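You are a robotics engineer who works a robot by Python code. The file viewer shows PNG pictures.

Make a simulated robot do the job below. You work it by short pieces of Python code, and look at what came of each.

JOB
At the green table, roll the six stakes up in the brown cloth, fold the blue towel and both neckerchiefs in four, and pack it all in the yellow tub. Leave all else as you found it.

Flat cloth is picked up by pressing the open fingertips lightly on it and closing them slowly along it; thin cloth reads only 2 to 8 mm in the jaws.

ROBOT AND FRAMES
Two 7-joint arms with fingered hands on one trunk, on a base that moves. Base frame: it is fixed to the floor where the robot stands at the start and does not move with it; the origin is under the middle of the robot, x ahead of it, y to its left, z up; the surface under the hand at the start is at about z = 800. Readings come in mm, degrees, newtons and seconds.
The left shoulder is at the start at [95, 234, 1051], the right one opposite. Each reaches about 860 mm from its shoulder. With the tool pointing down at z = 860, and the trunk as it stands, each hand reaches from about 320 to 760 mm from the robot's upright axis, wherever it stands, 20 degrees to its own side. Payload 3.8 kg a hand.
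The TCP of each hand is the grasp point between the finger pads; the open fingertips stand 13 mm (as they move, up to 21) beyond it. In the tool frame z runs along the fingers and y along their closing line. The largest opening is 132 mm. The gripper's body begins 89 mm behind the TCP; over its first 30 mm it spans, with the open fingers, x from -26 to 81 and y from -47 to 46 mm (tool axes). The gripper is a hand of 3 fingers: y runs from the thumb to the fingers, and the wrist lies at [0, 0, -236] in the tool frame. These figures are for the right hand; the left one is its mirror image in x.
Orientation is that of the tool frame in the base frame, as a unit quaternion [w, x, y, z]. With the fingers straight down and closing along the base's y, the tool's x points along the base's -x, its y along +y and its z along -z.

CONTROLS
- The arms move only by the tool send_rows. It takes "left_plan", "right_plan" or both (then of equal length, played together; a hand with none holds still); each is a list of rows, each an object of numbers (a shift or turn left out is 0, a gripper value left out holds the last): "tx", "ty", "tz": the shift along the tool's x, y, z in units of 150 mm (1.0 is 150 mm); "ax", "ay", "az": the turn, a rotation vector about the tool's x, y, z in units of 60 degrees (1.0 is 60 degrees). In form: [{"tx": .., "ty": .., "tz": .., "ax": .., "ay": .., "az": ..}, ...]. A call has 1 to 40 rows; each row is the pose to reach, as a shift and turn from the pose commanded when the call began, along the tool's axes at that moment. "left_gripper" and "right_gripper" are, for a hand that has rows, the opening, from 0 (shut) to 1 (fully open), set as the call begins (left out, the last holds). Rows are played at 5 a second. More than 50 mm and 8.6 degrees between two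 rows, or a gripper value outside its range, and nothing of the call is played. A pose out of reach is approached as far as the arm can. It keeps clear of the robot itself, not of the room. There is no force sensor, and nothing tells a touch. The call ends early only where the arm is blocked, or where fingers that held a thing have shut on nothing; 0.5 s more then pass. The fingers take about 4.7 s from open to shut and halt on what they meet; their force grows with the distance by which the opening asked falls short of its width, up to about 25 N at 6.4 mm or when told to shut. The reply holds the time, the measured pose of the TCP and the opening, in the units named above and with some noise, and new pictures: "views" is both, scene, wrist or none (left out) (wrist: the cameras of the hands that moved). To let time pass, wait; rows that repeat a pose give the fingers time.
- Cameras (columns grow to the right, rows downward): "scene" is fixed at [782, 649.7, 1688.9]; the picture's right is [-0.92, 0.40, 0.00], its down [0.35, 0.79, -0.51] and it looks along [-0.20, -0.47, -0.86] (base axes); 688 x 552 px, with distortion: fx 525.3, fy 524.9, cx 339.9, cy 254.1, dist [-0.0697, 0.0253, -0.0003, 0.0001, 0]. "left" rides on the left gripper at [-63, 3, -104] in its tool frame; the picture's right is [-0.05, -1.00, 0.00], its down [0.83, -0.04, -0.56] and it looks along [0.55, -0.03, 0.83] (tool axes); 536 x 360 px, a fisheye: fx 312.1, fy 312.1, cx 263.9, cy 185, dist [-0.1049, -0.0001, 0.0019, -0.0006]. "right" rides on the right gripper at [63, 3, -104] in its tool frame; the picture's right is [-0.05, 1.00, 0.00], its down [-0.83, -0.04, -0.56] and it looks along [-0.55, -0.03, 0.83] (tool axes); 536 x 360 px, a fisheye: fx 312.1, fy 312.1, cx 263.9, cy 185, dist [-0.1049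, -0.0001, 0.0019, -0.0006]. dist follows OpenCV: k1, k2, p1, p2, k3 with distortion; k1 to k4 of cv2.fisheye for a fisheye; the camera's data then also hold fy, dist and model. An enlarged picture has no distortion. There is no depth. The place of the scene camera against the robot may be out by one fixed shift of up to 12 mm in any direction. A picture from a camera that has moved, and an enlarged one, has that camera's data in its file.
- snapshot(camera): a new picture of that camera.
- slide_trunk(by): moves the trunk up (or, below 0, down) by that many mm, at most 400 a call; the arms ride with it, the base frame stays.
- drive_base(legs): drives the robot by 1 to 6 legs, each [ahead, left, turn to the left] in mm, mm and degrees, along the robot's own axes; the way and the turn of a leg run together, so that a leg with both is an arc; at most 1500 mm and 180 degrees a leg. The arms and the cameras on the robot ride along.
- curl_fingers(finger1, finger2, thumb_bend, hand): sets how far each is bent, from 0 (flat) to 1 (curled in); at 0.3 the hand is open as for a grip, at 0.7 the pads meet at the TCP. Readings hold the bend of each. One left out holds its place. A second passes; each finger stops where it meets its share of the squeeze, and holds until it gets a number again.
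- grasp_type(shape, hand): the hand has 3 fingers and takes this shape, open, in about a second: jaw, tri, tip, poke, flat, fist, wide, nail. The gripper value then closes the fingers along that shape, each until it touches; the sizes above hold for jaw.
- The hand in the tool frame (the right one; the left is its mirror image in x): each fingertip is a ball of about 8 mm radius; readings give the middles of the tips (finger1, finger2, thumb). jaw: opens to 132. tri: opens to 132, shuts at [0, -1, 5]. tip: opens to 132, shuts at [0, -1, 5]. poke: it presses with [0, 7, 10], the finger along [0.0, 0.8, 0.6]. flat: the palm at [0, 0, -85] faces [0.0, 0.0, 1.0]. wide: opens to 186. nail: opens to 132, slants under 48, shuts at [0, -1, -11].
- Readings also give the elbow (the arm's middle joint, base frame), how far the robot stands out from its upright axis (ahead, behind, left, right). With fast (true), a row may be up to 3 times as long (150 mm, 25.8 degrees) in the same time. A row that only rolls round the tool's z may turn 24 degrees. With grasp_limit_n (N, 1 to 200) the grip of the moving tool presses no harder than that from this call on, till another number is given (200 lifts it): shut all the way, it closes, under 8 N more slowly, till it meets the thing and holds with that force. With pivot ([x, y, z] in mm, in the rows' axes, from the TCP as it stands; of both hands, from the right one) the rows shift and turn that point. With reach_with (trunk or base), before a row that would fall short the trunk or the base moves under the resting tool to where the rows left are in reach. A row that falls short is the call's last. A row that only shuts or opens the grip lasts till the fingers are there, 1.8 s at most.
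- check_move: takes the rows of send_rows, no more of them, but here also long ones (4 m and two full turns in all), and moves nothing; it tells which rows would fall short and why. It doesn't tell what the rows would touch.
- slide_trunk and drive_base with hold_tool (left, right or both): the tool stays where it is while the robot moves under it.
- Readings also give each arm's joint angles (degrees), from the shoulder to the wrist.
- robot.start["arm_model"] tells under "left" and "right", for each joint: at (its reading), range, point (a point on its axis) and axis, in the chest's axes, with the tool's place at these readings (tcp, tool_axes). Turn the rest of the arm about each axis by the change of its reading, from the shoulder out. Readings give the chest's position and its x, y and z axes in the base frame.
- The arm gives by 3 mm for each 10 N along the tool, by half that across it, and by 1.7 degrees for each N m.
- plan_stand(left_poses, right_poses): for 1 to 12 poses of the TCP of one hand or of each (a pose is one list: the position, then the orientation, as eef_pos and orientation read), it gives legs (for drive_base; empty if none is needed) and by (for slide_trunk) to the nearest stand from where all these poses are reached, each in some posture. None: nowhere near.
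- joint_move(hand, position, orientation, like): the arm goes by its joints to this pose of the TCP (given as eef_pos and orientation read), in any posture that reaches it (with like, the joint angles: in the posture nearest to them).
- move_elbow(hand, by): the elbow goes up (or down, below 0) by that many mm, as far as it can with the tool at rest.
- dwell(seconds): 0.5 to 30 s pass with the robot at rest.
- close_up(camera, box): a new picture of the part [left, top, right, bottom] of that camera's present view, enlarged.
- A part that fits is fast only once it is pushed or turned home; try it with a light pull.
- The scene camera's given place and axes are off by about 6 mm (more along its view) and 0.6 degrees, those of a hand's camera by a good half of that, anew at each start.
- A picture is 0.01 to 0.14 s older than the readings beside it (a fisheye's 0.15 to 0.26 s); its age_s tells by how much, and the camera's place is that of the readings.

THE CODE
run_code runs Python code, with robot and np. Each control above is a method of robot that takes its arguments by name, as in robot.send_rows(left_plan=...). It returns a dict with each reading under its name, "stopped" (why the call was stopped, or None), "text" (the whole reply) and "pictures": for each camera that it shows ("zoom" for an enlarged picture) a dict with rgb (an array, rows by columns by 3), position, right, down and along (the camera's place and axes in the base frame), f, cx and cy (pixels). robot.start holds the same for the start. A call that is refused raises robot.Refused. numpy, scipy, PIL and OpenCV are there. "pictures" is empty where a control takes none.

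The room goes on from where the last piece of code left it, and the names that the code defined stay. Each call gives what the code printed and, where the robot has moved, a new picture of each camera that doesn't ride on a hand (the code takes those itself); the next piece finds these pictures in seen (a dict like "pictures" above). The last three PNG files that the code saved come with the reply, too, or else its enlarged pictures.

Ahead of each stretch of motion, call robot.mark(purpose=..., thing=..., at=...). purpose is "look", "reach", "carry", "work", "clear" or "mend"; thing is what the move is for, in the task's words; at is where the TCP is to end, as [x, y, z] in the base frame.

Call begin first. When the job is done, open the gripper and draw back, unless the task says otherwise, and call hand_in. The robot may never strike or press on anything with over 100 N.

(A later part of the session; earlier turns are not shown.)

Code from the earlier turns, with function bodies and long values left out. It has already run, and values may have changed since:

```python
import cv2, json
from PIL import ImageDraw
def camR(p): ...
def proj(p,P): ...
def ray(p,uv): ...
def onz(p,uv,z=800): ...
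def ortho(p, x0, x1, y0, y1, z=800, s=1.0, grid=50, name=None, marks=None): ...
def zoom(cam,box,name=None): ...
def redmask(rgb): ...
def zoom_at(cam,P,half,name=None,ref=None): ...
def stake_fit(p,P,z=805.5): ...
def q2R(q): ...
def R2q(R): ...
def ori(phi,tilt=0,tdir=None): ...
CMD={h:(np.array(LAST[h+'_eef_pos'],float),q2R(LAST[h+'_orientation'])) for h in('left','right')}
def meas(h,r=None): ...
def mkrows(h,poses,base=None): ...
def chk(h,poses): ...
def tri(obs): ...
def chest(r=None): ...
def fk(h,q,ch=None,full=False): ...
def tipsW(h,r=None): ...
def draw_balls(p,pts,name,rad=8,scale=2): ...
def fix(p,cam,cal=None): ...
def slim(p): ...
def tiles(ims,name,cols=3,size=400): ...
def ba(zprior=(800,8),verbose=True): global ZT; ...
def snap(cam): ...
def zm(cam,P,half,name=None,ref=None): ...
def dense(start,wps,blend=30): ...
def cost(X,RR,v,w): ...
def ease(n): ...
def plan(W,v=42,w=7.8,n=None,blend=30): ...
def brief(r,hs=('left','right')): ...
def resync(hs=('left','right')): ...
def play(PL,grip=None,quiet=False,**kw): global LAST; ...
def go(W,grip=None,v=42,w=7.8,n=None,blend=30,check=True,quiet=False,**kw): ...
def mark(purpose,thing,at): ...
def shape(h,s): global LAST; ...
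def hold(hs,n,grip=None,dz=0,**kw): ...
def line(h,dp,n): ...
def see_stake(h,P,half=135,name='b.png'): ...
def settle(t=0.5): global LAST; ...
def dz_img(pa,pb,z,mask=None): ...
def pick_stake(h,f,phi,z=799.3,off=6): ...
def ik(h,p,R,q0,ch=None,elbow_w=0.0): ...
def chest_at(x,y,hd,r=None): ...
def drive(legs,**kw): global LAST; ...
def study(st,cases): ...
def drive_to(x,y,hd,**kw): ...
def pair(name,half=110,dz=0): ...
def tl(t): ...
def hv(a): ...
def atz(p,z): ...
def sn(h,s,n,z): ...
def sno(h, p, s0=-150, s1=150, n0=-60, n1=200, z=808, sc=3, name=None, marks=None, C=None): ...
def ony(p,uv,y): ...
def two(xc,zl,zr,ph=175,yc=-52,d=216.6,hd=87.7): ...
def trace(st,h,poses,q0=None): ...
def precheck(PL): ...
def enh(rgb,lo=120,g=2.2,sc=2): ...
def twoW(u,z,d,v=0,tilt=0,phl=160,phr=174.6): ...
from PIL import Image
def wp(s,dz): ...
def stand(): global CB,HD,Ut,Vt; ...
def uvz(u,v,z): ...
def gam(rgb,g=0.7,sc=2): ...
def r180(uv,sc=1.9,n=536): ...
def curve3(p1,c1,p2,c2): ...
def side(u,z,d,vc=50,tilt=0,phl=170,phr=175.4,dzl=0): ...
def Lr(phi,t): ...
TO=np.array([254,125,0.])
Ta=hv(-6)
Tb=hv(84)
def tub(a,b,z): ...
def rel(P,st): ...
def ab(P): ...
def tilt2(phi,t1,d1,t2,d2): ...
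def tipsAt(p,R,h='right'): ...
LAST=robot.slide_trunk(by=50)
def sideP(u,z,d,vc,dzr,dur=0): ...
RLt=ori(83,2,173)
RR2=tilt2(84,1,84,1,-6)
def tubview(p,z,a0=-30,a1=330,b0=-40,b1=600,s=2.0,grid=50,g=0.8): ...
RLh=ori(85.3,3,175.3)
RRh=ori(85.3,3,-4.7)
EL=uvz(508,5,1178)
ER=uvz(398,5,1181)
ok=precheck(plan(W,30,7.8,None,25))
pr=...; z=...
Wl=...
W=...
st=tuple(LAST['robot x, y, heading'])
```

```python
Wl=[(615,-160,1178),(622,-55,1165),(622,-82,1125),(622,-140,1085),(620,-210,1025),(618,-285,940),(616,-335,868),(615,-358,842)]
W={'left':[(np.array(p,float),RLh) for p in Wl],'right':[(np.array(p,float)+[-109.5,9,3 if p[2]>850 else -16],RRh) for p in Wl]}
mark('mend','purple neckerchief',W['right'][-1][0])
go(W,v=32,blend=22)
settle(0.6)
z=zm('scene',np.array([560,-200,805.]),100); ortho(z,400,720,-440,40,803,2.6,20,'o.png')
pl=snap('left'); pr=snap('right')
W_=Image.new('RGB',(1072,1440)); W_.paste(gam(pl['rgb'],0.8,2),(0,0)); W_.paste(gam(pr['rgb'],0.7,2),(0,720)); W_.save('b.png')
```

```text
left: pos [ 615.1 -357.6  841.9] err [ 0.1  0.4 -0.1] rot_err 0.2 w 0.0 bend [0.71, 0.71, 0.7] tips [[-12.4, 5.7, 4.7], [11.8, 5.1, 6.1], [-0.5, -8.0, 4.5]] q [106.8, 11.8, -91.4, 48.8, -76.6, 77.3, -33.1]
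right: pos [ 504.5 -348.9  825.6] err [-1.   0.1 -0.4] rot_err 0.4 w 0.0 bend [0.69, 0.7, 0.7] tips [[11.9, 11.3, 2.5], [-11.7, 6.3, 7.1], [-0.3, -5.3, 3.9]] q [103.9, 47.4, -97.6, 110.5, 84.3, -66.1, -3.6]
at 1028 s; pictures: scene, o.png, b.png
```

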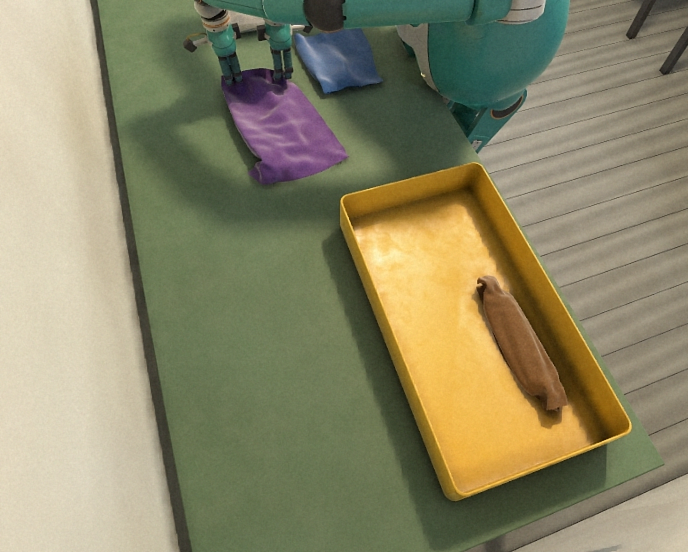

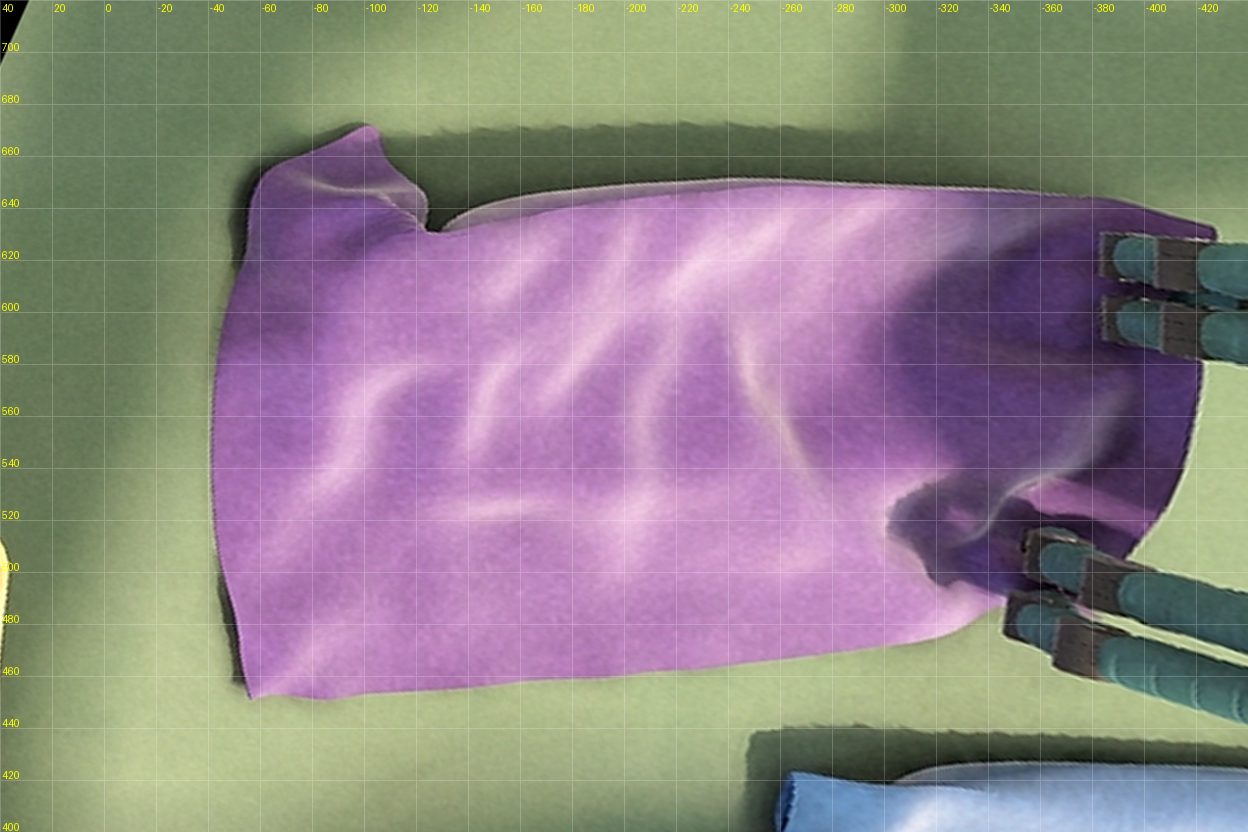

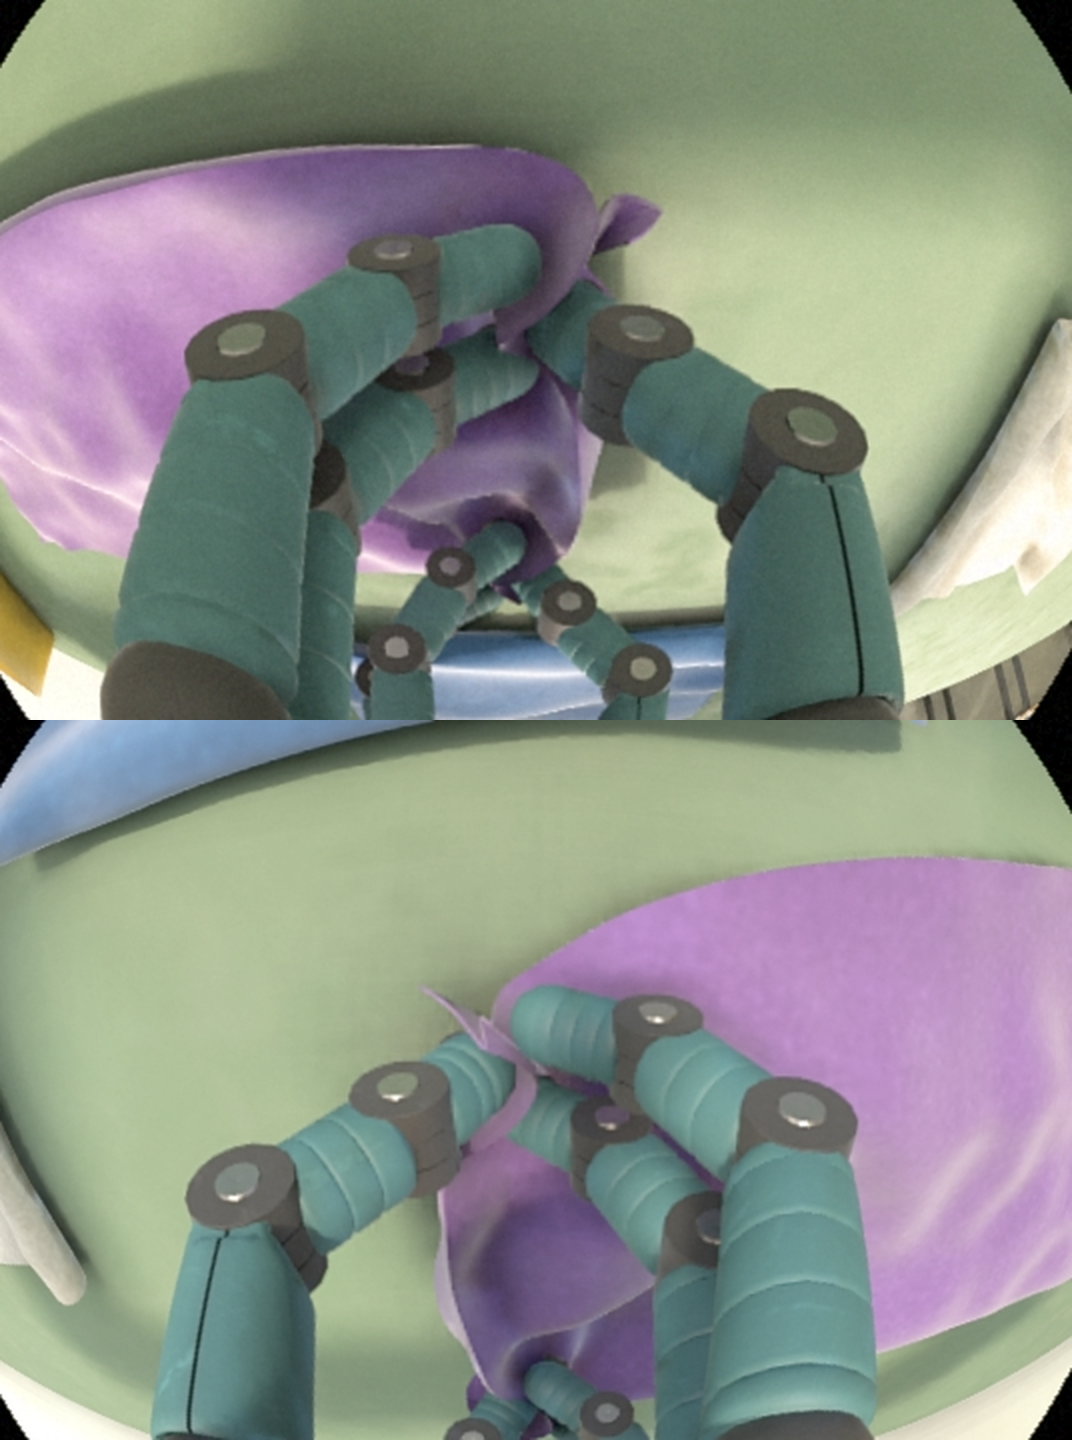

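```python
mark('clear','purple neckerchief',[500,-375,850])
pR=CMD['right'][0].copy(); pL=CMD['left'][0].copy(); R85=ori(86)
rowsR=[(np.array([505,-349,818.]),R85),(np.array([505,-349,815.5]),R85)]+[(np.array([505-0.2*i,-349-2.7*(i+1),815.5]),R85) for i in range(11)]
rowsL=[(pL,RLh)]*2+[(pL+np.array([0,-1,2.])*(i+1),RLh) for i in range(3)]+[(pL+np.array([0,-3,6])+np.array([1,3,8.])*(i+1),RLh) for i in range(8)]
play({'right':rowsR,'left':rowsL},{'right':60,'left':32},quiet=True)
mark('reach','purple neckerchief',[475,-85,812])
R90=ori(90)
W={'right':[(CMD['right'][0]+[0,0,20],R85),(np.array([492,-385,855.]),R90)],'left':[(np.array([590,-240,925.]),R90),(np.array([490,-100,900.]),R90),(np.array([478,-85,852.]),R90)]}
go(W,v=36,blend=20)
settle(0.6)
def two_ortho(name='o.png',half=65,s=4.2,zl=801,zr=804,hw=170,g=0.8):
    ims=[]
    for h in ('left','right'):
        c=CMD[h][0]; p=zm(h,atz(c,805),hw); T=tipsW(h).copy(); p=dict(p); p['rgb']=np.array(gam(p['rgb'],g,1))
        ims.append(ortho(p,c[0]-half,c[0]+half,c[1]-half,c[1]+half,zl if h=='left' else zr,s,10,marks=T))
    O=Image.new('RGB',(ims[0].width+ims[1].width,ims[0].height)); O.paste(ims[0],(0,0)); O.paste(ims[1],(ims[0].width,0)); O.save(name)
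two_ortho()
z=zm('scene',np.array([490,-70,810.]),35); gam(z['rgb'],0.7,1.4).save('z.png')
pr=snap('right'); gam(pr['rgb']).save('r.png')
```

```text
right: pos [ 492.4 -384.7  855.8] err [0.4 0.3 0.8] rot_err 0.2 w 60.3 bend [0.52, 0.52, 0.52] tips [[11.8, 37.7, 4.4], [-12.9, 38.7, 4.9], [0.1, -39.0, 3.1]] q [104.8, 55.6, -95.4, 114.9, 89.7, -68.4, -13.8]
left: pos [477.6 -85.  852.2] err [-0.4  0.   0.2] rot_err 0.4 w 32.6 bend [0.6, 0.6, 0.6] tips [[-11.2, 24.7, 5.6], [12.1, 24.0, 4.9], [0.9, -25.1, 4.2]] q [103.4, 68.5, -98.9, 126.5, -94.1, 65.8, -5.7]
at 1034 s; pictures: scene, o.png, z.png, r.png
```

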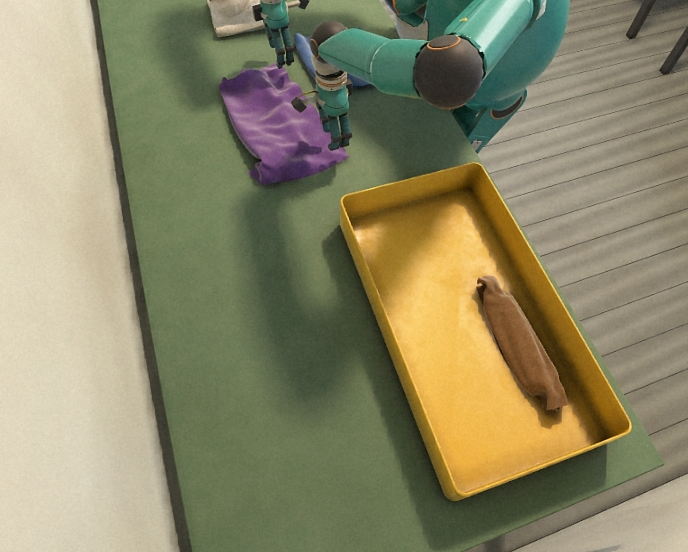

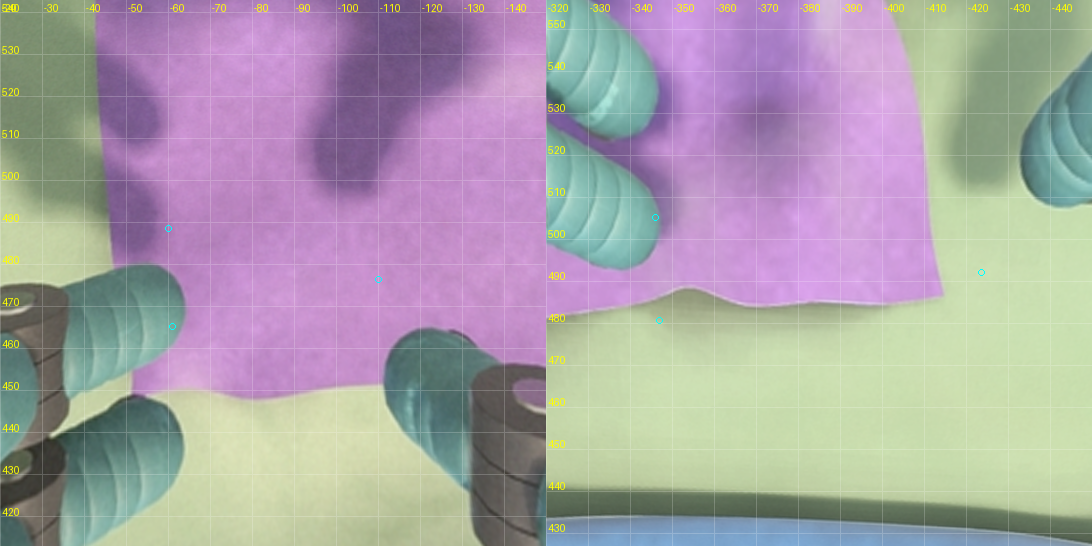

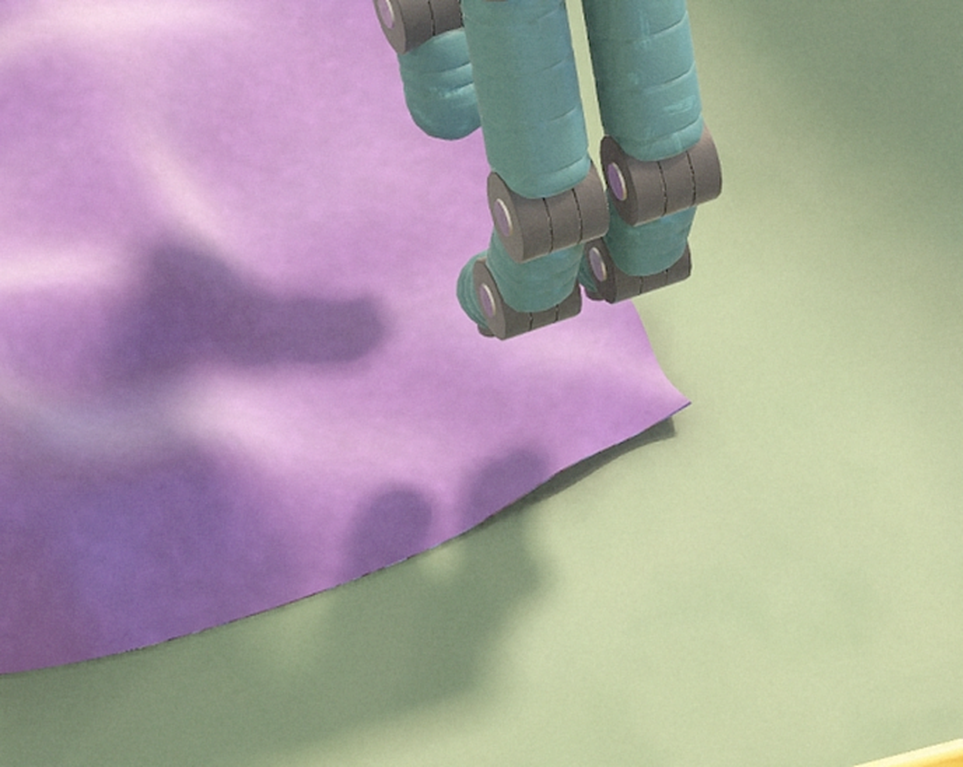

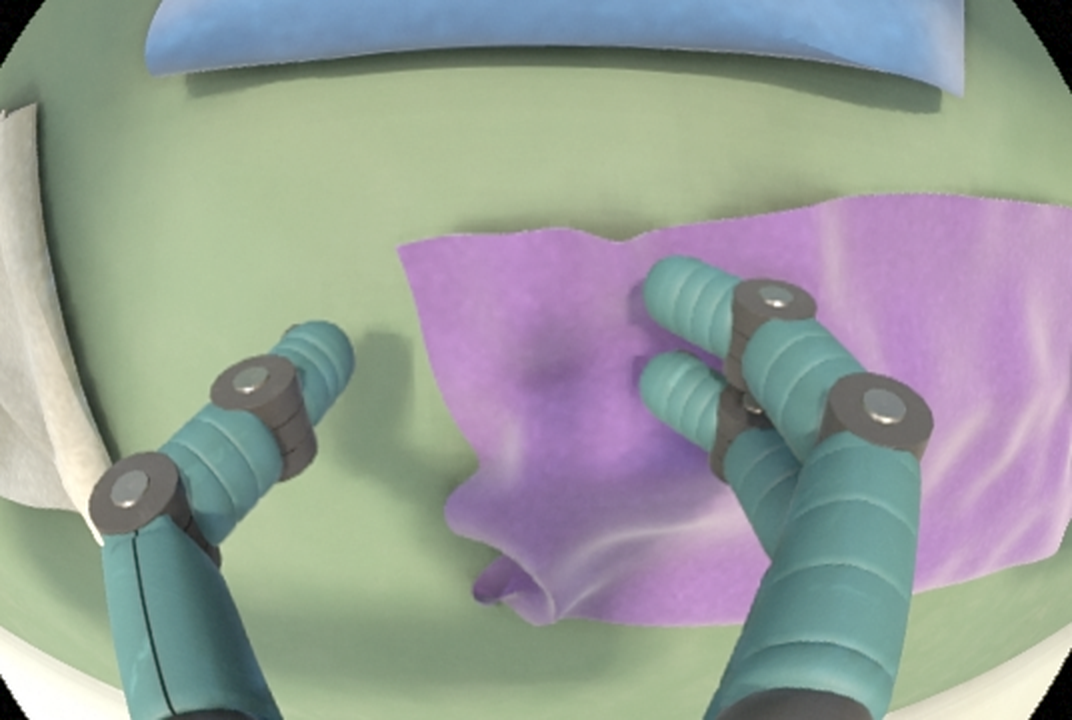

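```python
R96=ori(96)
pL=np.array([473,-82,0.]);pR=np.array([500,-380,0.])
W={'left':[(atz(pL,838),R96),(atz(pL,811.5),R96)],'right':[(atz(pR,841),R96),(atz(pR,814.5),R96)]}
go(W,grip={'left':34,'right':34},v=12,blend=8)
hold(['left','right'],9,{'left':0,'right':0})
settle()
def pair2(name='p.png',half=110,g=0.7):
    ims=[zm(h,tipsW(h).mean(0),half) for h in('left','right')]
    W_=Image.new('RGB',(1608,804)); W_.paste(gam(ims[0]['rgb'],g,1.5),(0,0)); W_.paste(gam(ims[1]['rgb'],g,1.5),(804,0)); W_.save(name); return ims
pair2()
```

```text
left: pos [473.  -81.7 813.1] err [0.  0.3 1.6] rot_err 0.3 w 34.7 bend [0.6, 0.6, 0.59] tips [[-12.8, 25.1, 5.4], [12.0, 25.1, 4.5], [-0.5, -26.3, 4.3]] q [99.3, 65.9, -101.6, 125.2, -100.6, 63.1, 2.7]
right: pos [ 499.8 -379.4  816.6] err [-0.2  0.6  2.1] rot_err 0.1 w 33.7 bend [0.61, 0.61, 0.6] tips [[11.8, 24.4, 5.3], [-11.6, 24.6, 4.5], [0.7, -25.0, 4.4]] q [101.7, 51.6, -98.2, 110.4, 86.3, -65.0, -20.1]
left: pos [473.  -83.  814.4] err [ 0.  -1.   2.9] rot_err 0.3 w 0.0 bend [0.71, 0.71, 0.7] tips [[-11.0, 4.5, 5.7], [12.0, 5.2, 6.2], [0.2, -10.1, 5.6]] q [99.3, 66.0, -101.4, 125.4, -100.6, 62.8, 2.6]
right: pos [ 500.3 -379.1  817.3] err [0.3 0.9 2.8] rot_err 0.1 w 0.0 bend [0.71, 0.71, 0.7] tips [[11.5, 3.9, 6.7], [-11.9, 5.5, 5.8], [-0.1, -7.7, 3.9]] q [101.9, 51.6, -98.2, 110.5, 86.3, -65.1, -20.0]
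at 1041 s; pictures: scene, p.png
```

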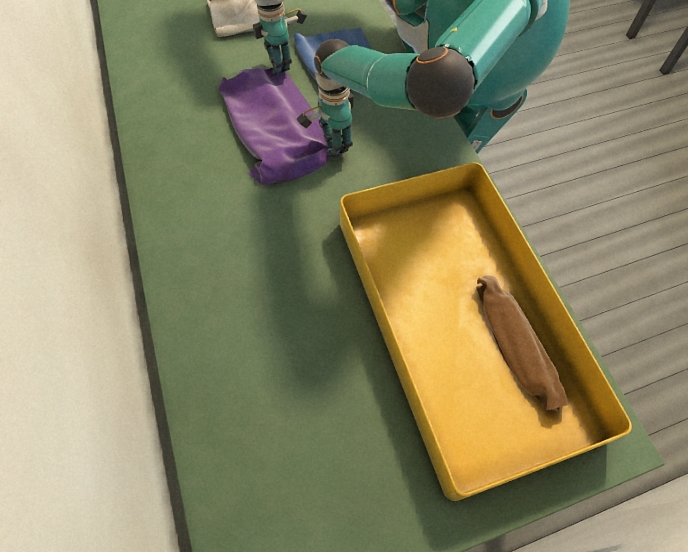

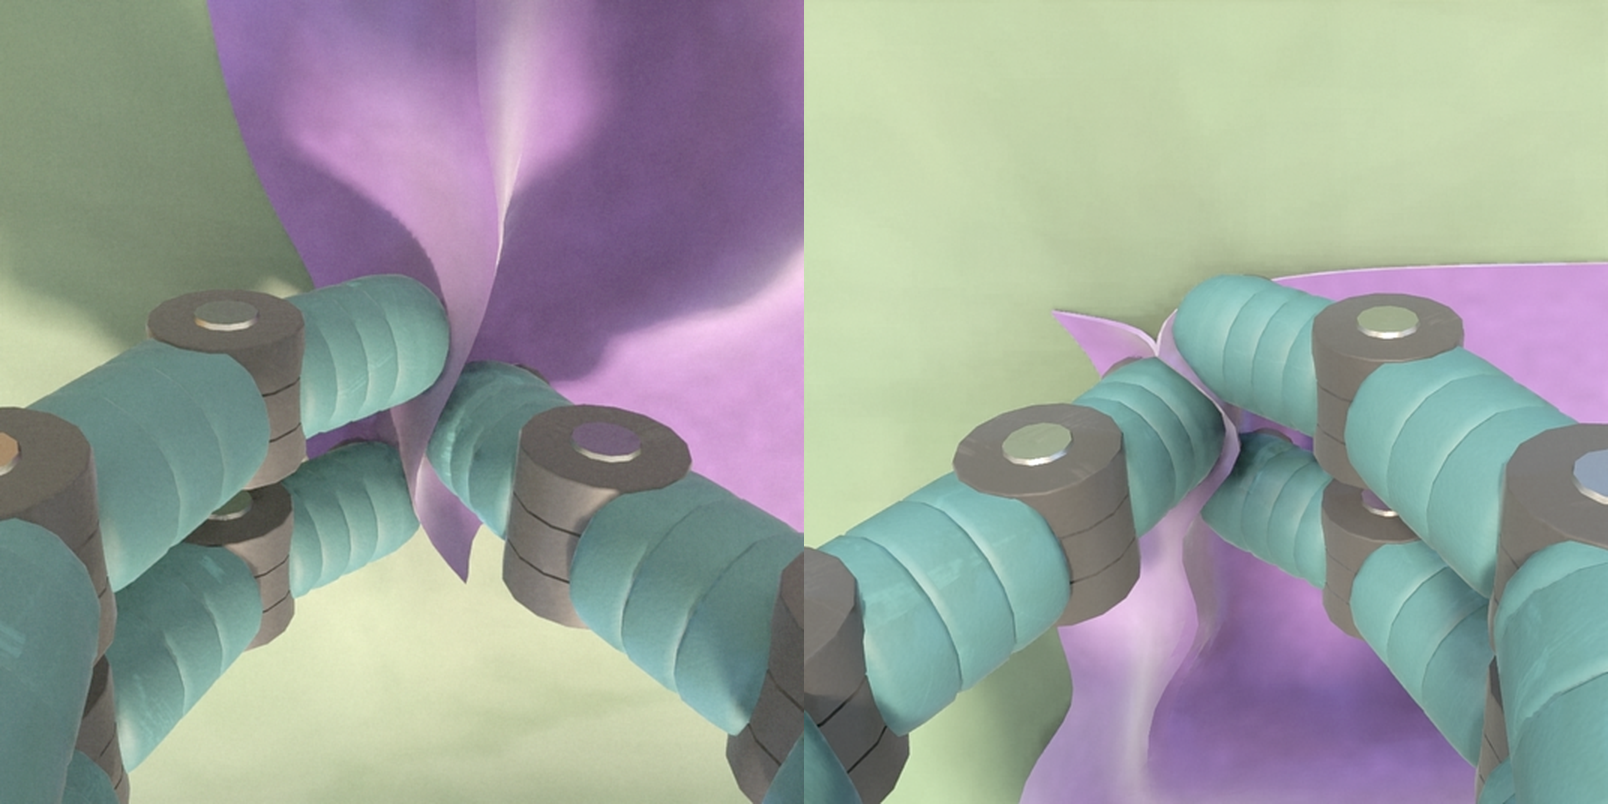

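```python
stand()
def side85(u,z,d,vc,dzr=0,dur=0,ph=85.3):
    return {'left':(uvz(u,vc+d/2,z),ori(ph)),'right':(uvz(u+3+dur,vc-d/2,z+3+dzr),ori(ph))}
E=side85(385,1215,300,70)
print(E['left'][0],E['right'][0])
W={'left':[(np.array([474,-82,850.]),R96),(np.array([490,-68,1030.]),ori(91)),E['left']],
   'right':[(np.array([500,-378,853.]),R96),(np.array([492,-365,1033.]),ori(91)),E['right']]}
mark('work','purple neckerchief',E['right'][0])
go(W,v=30,blend=25)
settle(1.2)
z=zm('scene',np.array([480,-190,980.]),170); gam(z['rgb'],0.7,1.5).save('z.png')
pl=snap('left'); pr=snap('right')
W_=Image.new('RGB',(1072,1440)); W_.paste(gam(pl['rgb'],0.7,2),(0,0)); W_.paste(gam(pr['rgb'],0.7,2),(0,720)); W_.save('b.png')
```

```text
[ 488.3  -49.8 1215. ] [ 466.7 -349.  1218. ]
left: pos [ 487.8  -49.4 1214.7] err [-0.5  0.4 -0.3] rot_err 0.3 w 0.0 bend [0.72, 0.72, 0.7] tips [[-11.9, 3.0, 6.8], [12.5, 4.0, 5.1], [-0.8, -7.6, 5.0]] q [138.0, 78.3, -80.7, 103.1, -52.8, 107.7, -30.0]
right: pos [ 466.6 -348.7 1217.7] err [-0.1  0.3 -0.3] rot_err 0.4 w 0.0 bend [0.71, 0.71, 0.7] tips [[11.5, 3.9, 6.7], [-11.9, 5.5, 5.8], [0.6, -6.3, 4.0]] q [139.8, 57.4, -78.4, 95.2, 128.6, -103.1, -16.9]
at 1047 s; pictures: scene, z.png, b.png
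```

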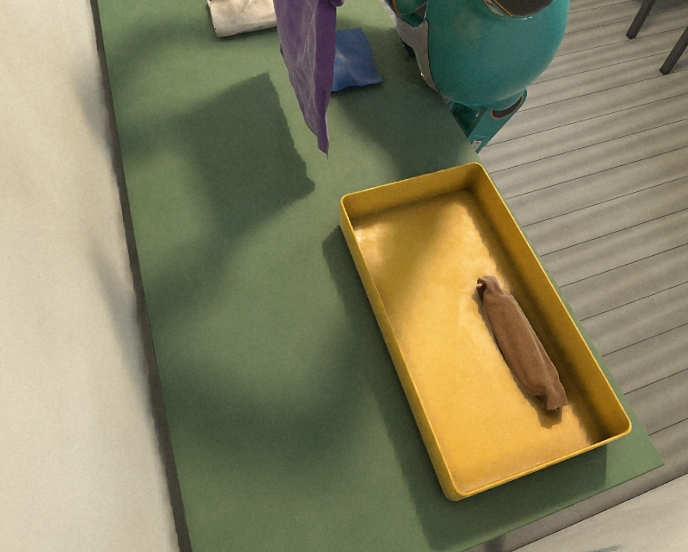

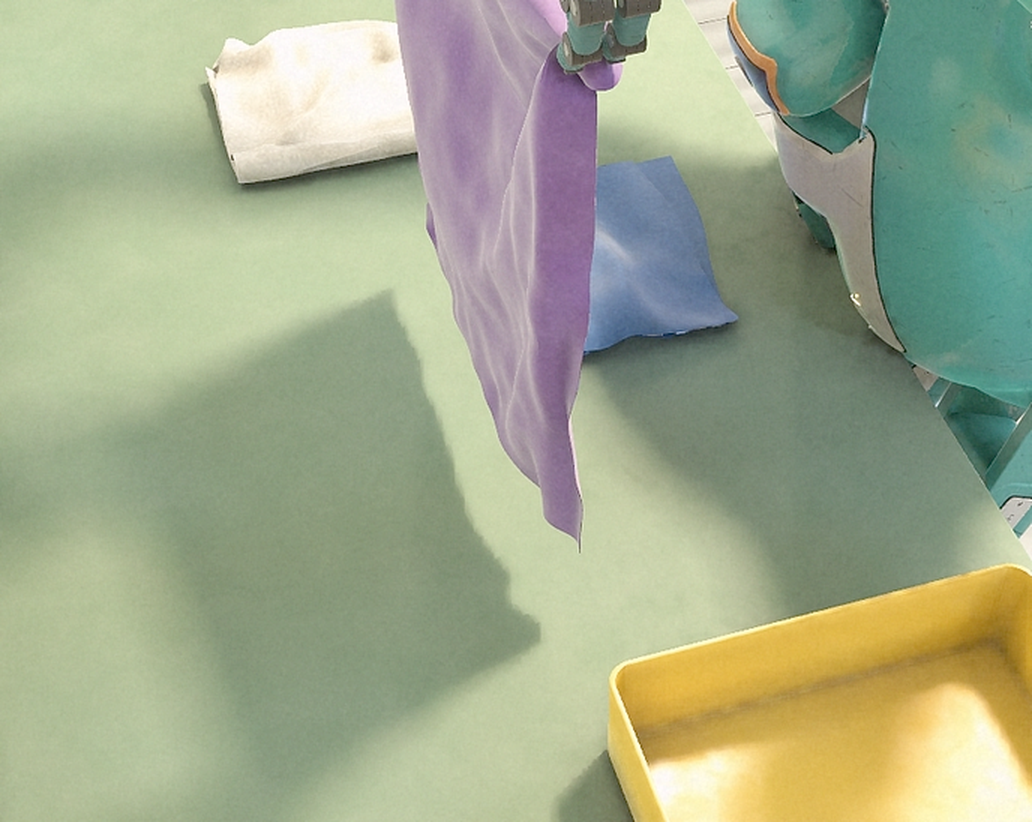

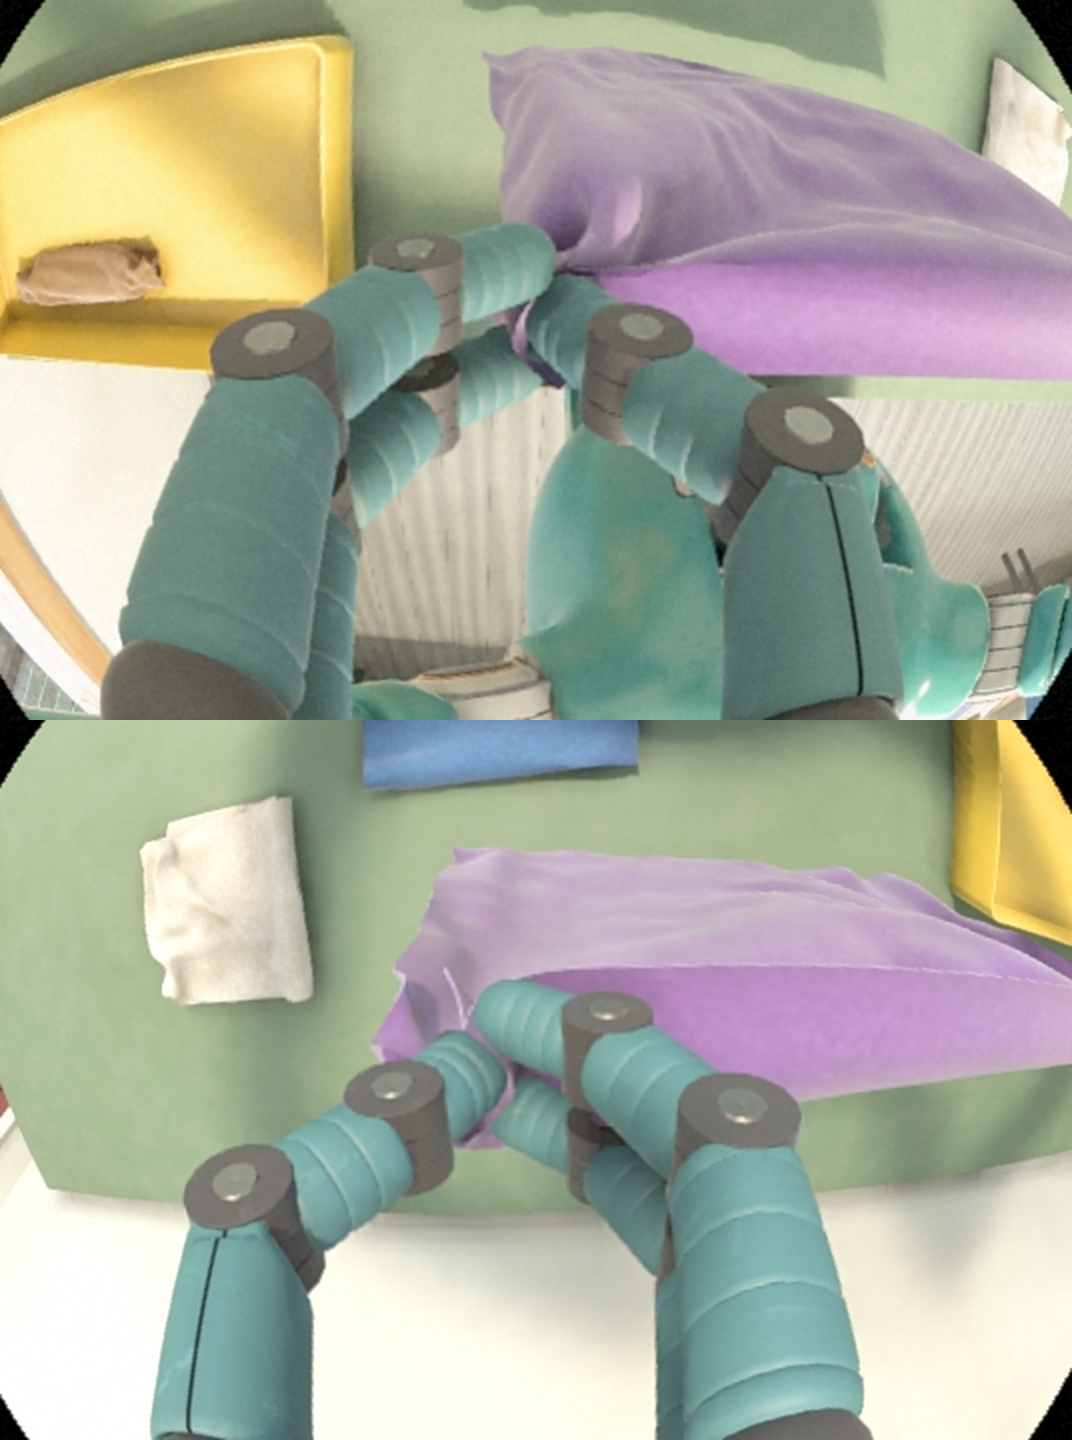

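```python
cl=tri([(z,[np.array([580,553])/1.5]),(pl,[np.array([485,55])/2])]); cr=tri([(z,[np.array([429,232])/1.5]),(pr,[np.array([455,130])/2])]); print(cl,cr)
print(rel(cl[0],LAST['robot x, y, heading']),rel(cr[0],LAST['robot x, y, heading']))
a=zm('right',cr[0],60); gam(a['rgb'],0.8,1.5).save('a.png')
z2=zm('scene',cr[0],35); gam(z2['rgb'],0.8,1.3).save('z.png')
```

```text
(array([512.9, -21.5, 861. ]), [3.0208979846626716, 3.0208979846626476]) (array([ 482.5, -401.9,  842.6]), [2.1045770387649405, 2.1045770387647575])
(407.1310882115631, 250.1888502485458, 860.9879050596843) (407.9896731716792, -131.3640161070585, 842.5614385499321)
at 1047 s; pictures: a.png, z.png
```

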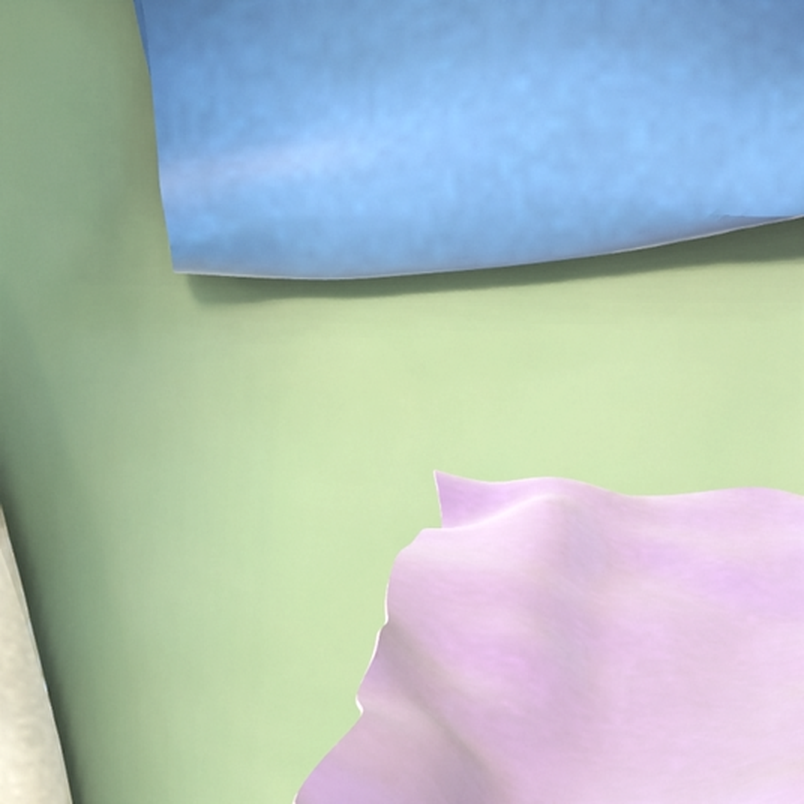

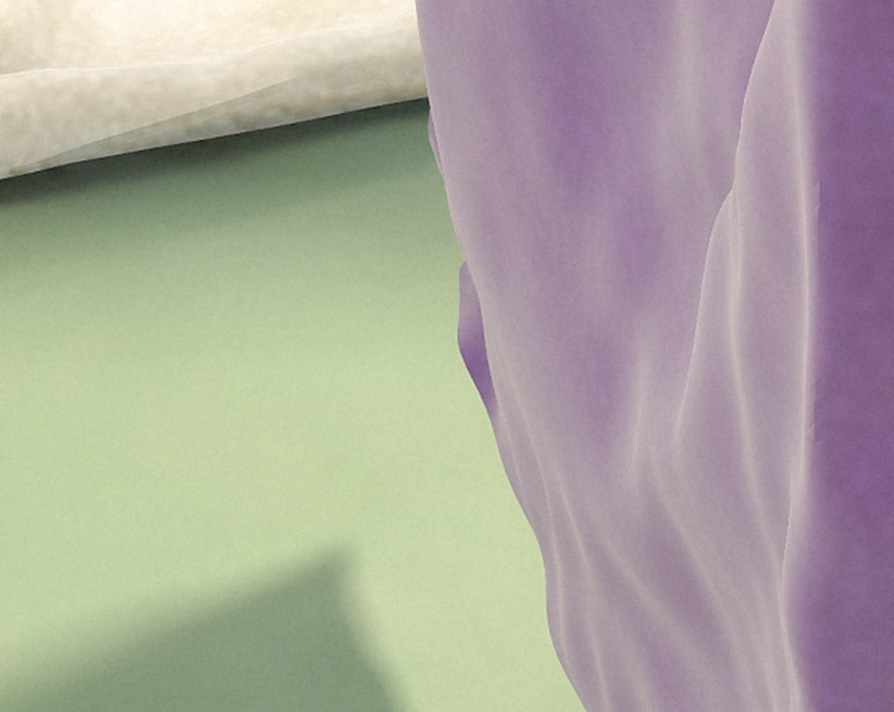

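```python
seq=[(362,1180),(430,1145),(500,1090),(585,975)]
P=[side85(u,zz,302,70) for u,zz in seq]
W={h:[p[h] for p in P] for h in ('left','right')}
mark('work','purple neckerchief',P[-1]['right'][0])
go(W,v=28,blend=22)
settle(0.6)
z=zm('scene',np.array([570,-200,830.]),130); gam(z['rgb'],0.7,1.5).save('z.png')
pl=snap('left'); pr=snap('right')
W_=Image.new('RGB',(1072,1440)); W_.paste(gam(pl['rgb'],0.7,2),(0,0)); W_.paste(gam(pr['rgb'],0.7,2),(0,720)); W_.save('b.png')
ortho(z,430,740,-440,40,801,2.6,20,'o.png')
```

```text
left: pos [688.1 -64.5 975.8] err [0.4 0.7 0.8] rot_err 0.3 w 0.0 bend [0.72, 0.72, 0.7] tips [[-11.9, 3.0, 6.8], [12.5, 4.0, 5.1], [-0.8, -7.6, 5.0]] q [110.7, 57.3, -89.9, 74.3, -74.1, 84.0, -51.4]
right: pos [ 666.  -366.2  978.2] err [0.  0.2 0.2] rot_err 0.3 w 0.0 bend [0.71, 0.71, 0.7] tips [[11.5, 3.9, 6.7], [-11.9, 5.5, 5.8], [0.6, -6.3, 4.0]] q [114.9, 39.3, -90.1, 65.2, 107.5, -84.7, -41.8]
at 1052 s; pictures: scene, z.png, b.png, o.png
```

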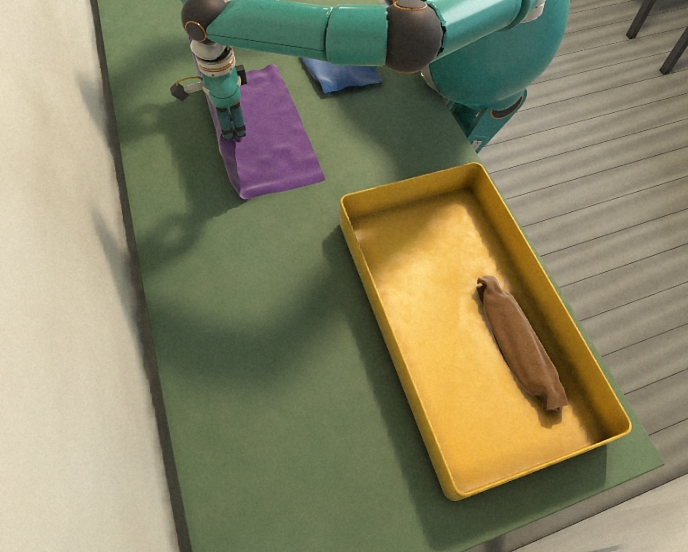

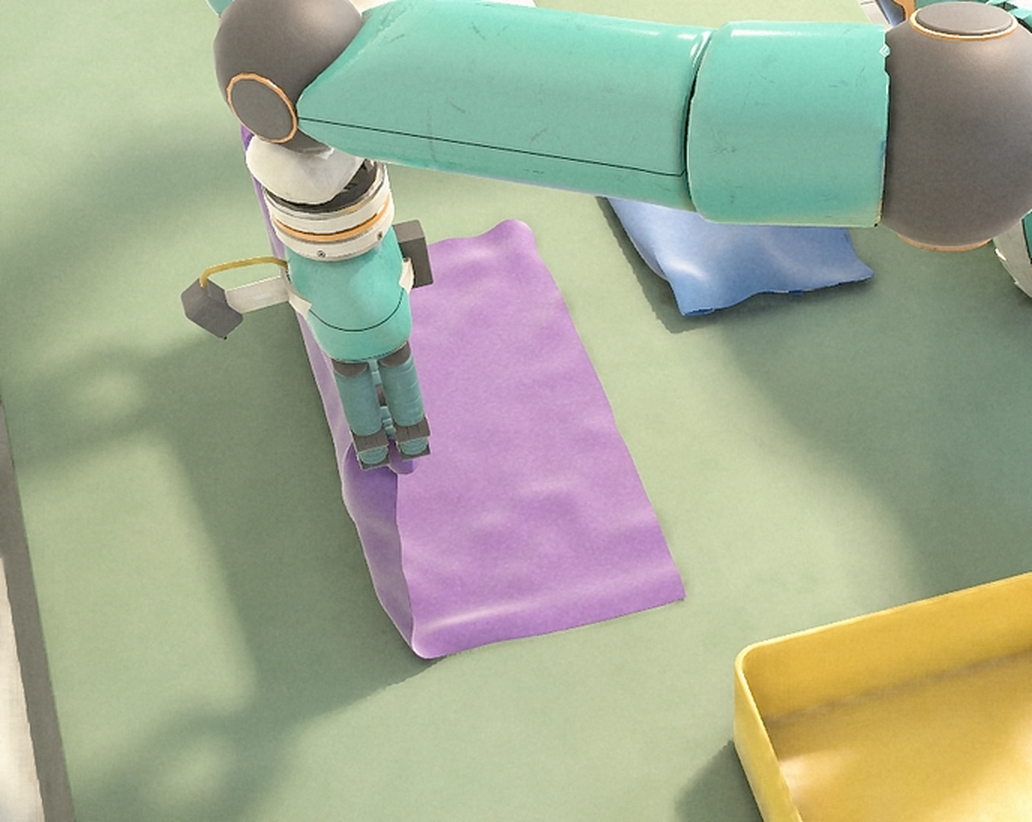

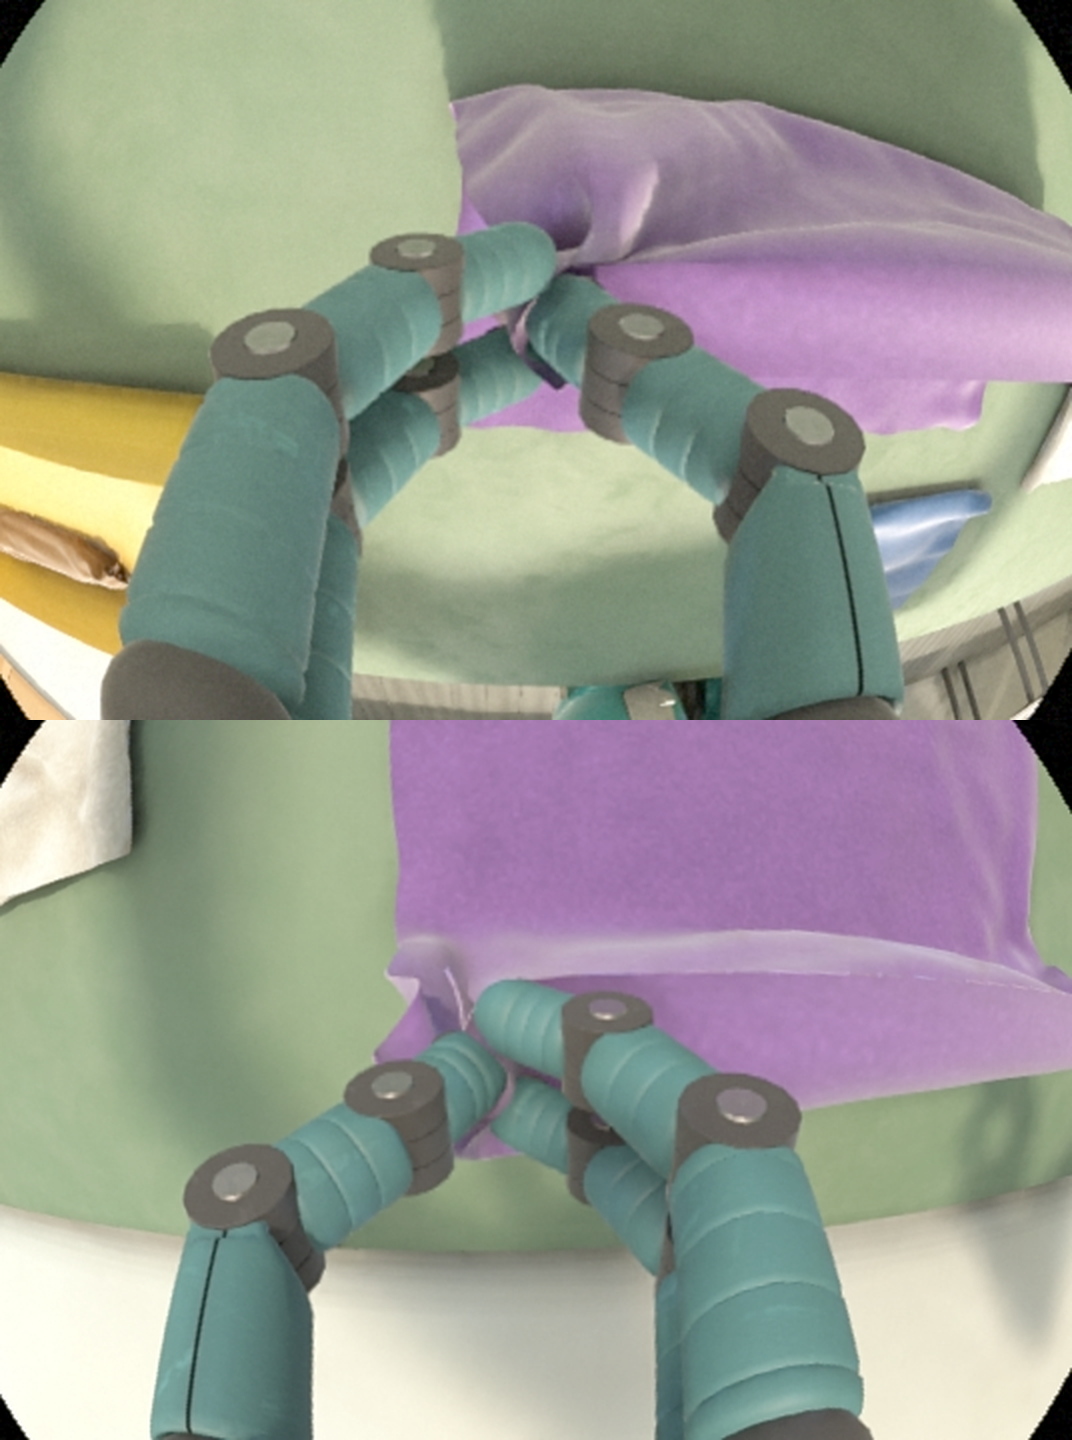

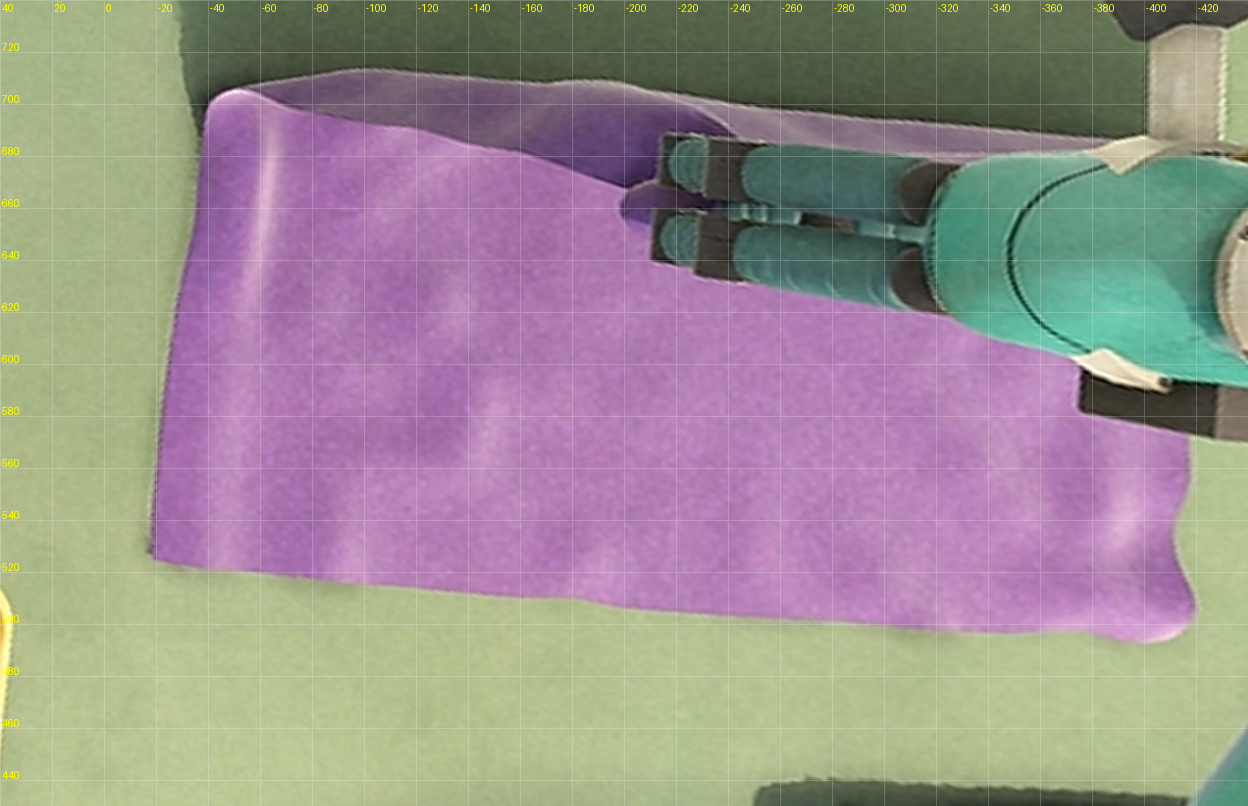

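```python
R855=ori(85.5); e=hv(-4.5)
fL=np.array([538,-63.5,0.]); fR=np.array([518,-366.5,0.])
prof=[(99,950),(54,915),(19,872),(-1,846),(0,827)]
W={'left':[(atz(fL+e*d,zz),R855) for d,zz in prof],'right':[(atz(fR+e*d,zz+3),R855) for d,zz in prof]}
mark('work','purple neckerchief',W['right'][-1][0])
go(W,v=24,blend=12)
settle(0.6)
z=zm('scene',np.array([590,-210,820.]),110); gam(z['rgb'],0.7,1.5).save('z.png')
pl=snap('left'); pr=snap('right')
W_=Image.new('RGB',(1072,1440)); W_.paste(gam(pl['rgb'],0.8,2),(0,0)); W_.paste(gam(pr['rgb'],0.7,2),(0,720)); W_.save('b.png')
two_ortho(half=70,s=4.2,zl=803,zr=806)
```

```text
left: pos [537.8 -63.4 827.4] err [-0.2  0.1  0.4] rot_err 0.1 w 0.0 bend [0.72, 0.72, 0.7] tips [[-11.9, 3.0, 6.8], [12.5, 4.0, 5.1], [-0.8, -7.6, 5.0]] q [99.8, 66.9, -98.9, 113.1, -92.1, 64.0, -22.8]
right: pos [ 518.7 -366.   830.9] err [0.7 0.5 0.9] rot_err 0.1 w 0.0 bend [0.71, 0.71, 0.7] tips [[11.5, 3.9, 6.7], [-11.9, 5.5, 5.8], [0.6, -6.3, 4.0]] q [104.6, 49.2, -98.5, 106.4, 90.2, -65.3, -11.7]
at 1056 s; pictures: scene, z.png, b.png, o.png
```

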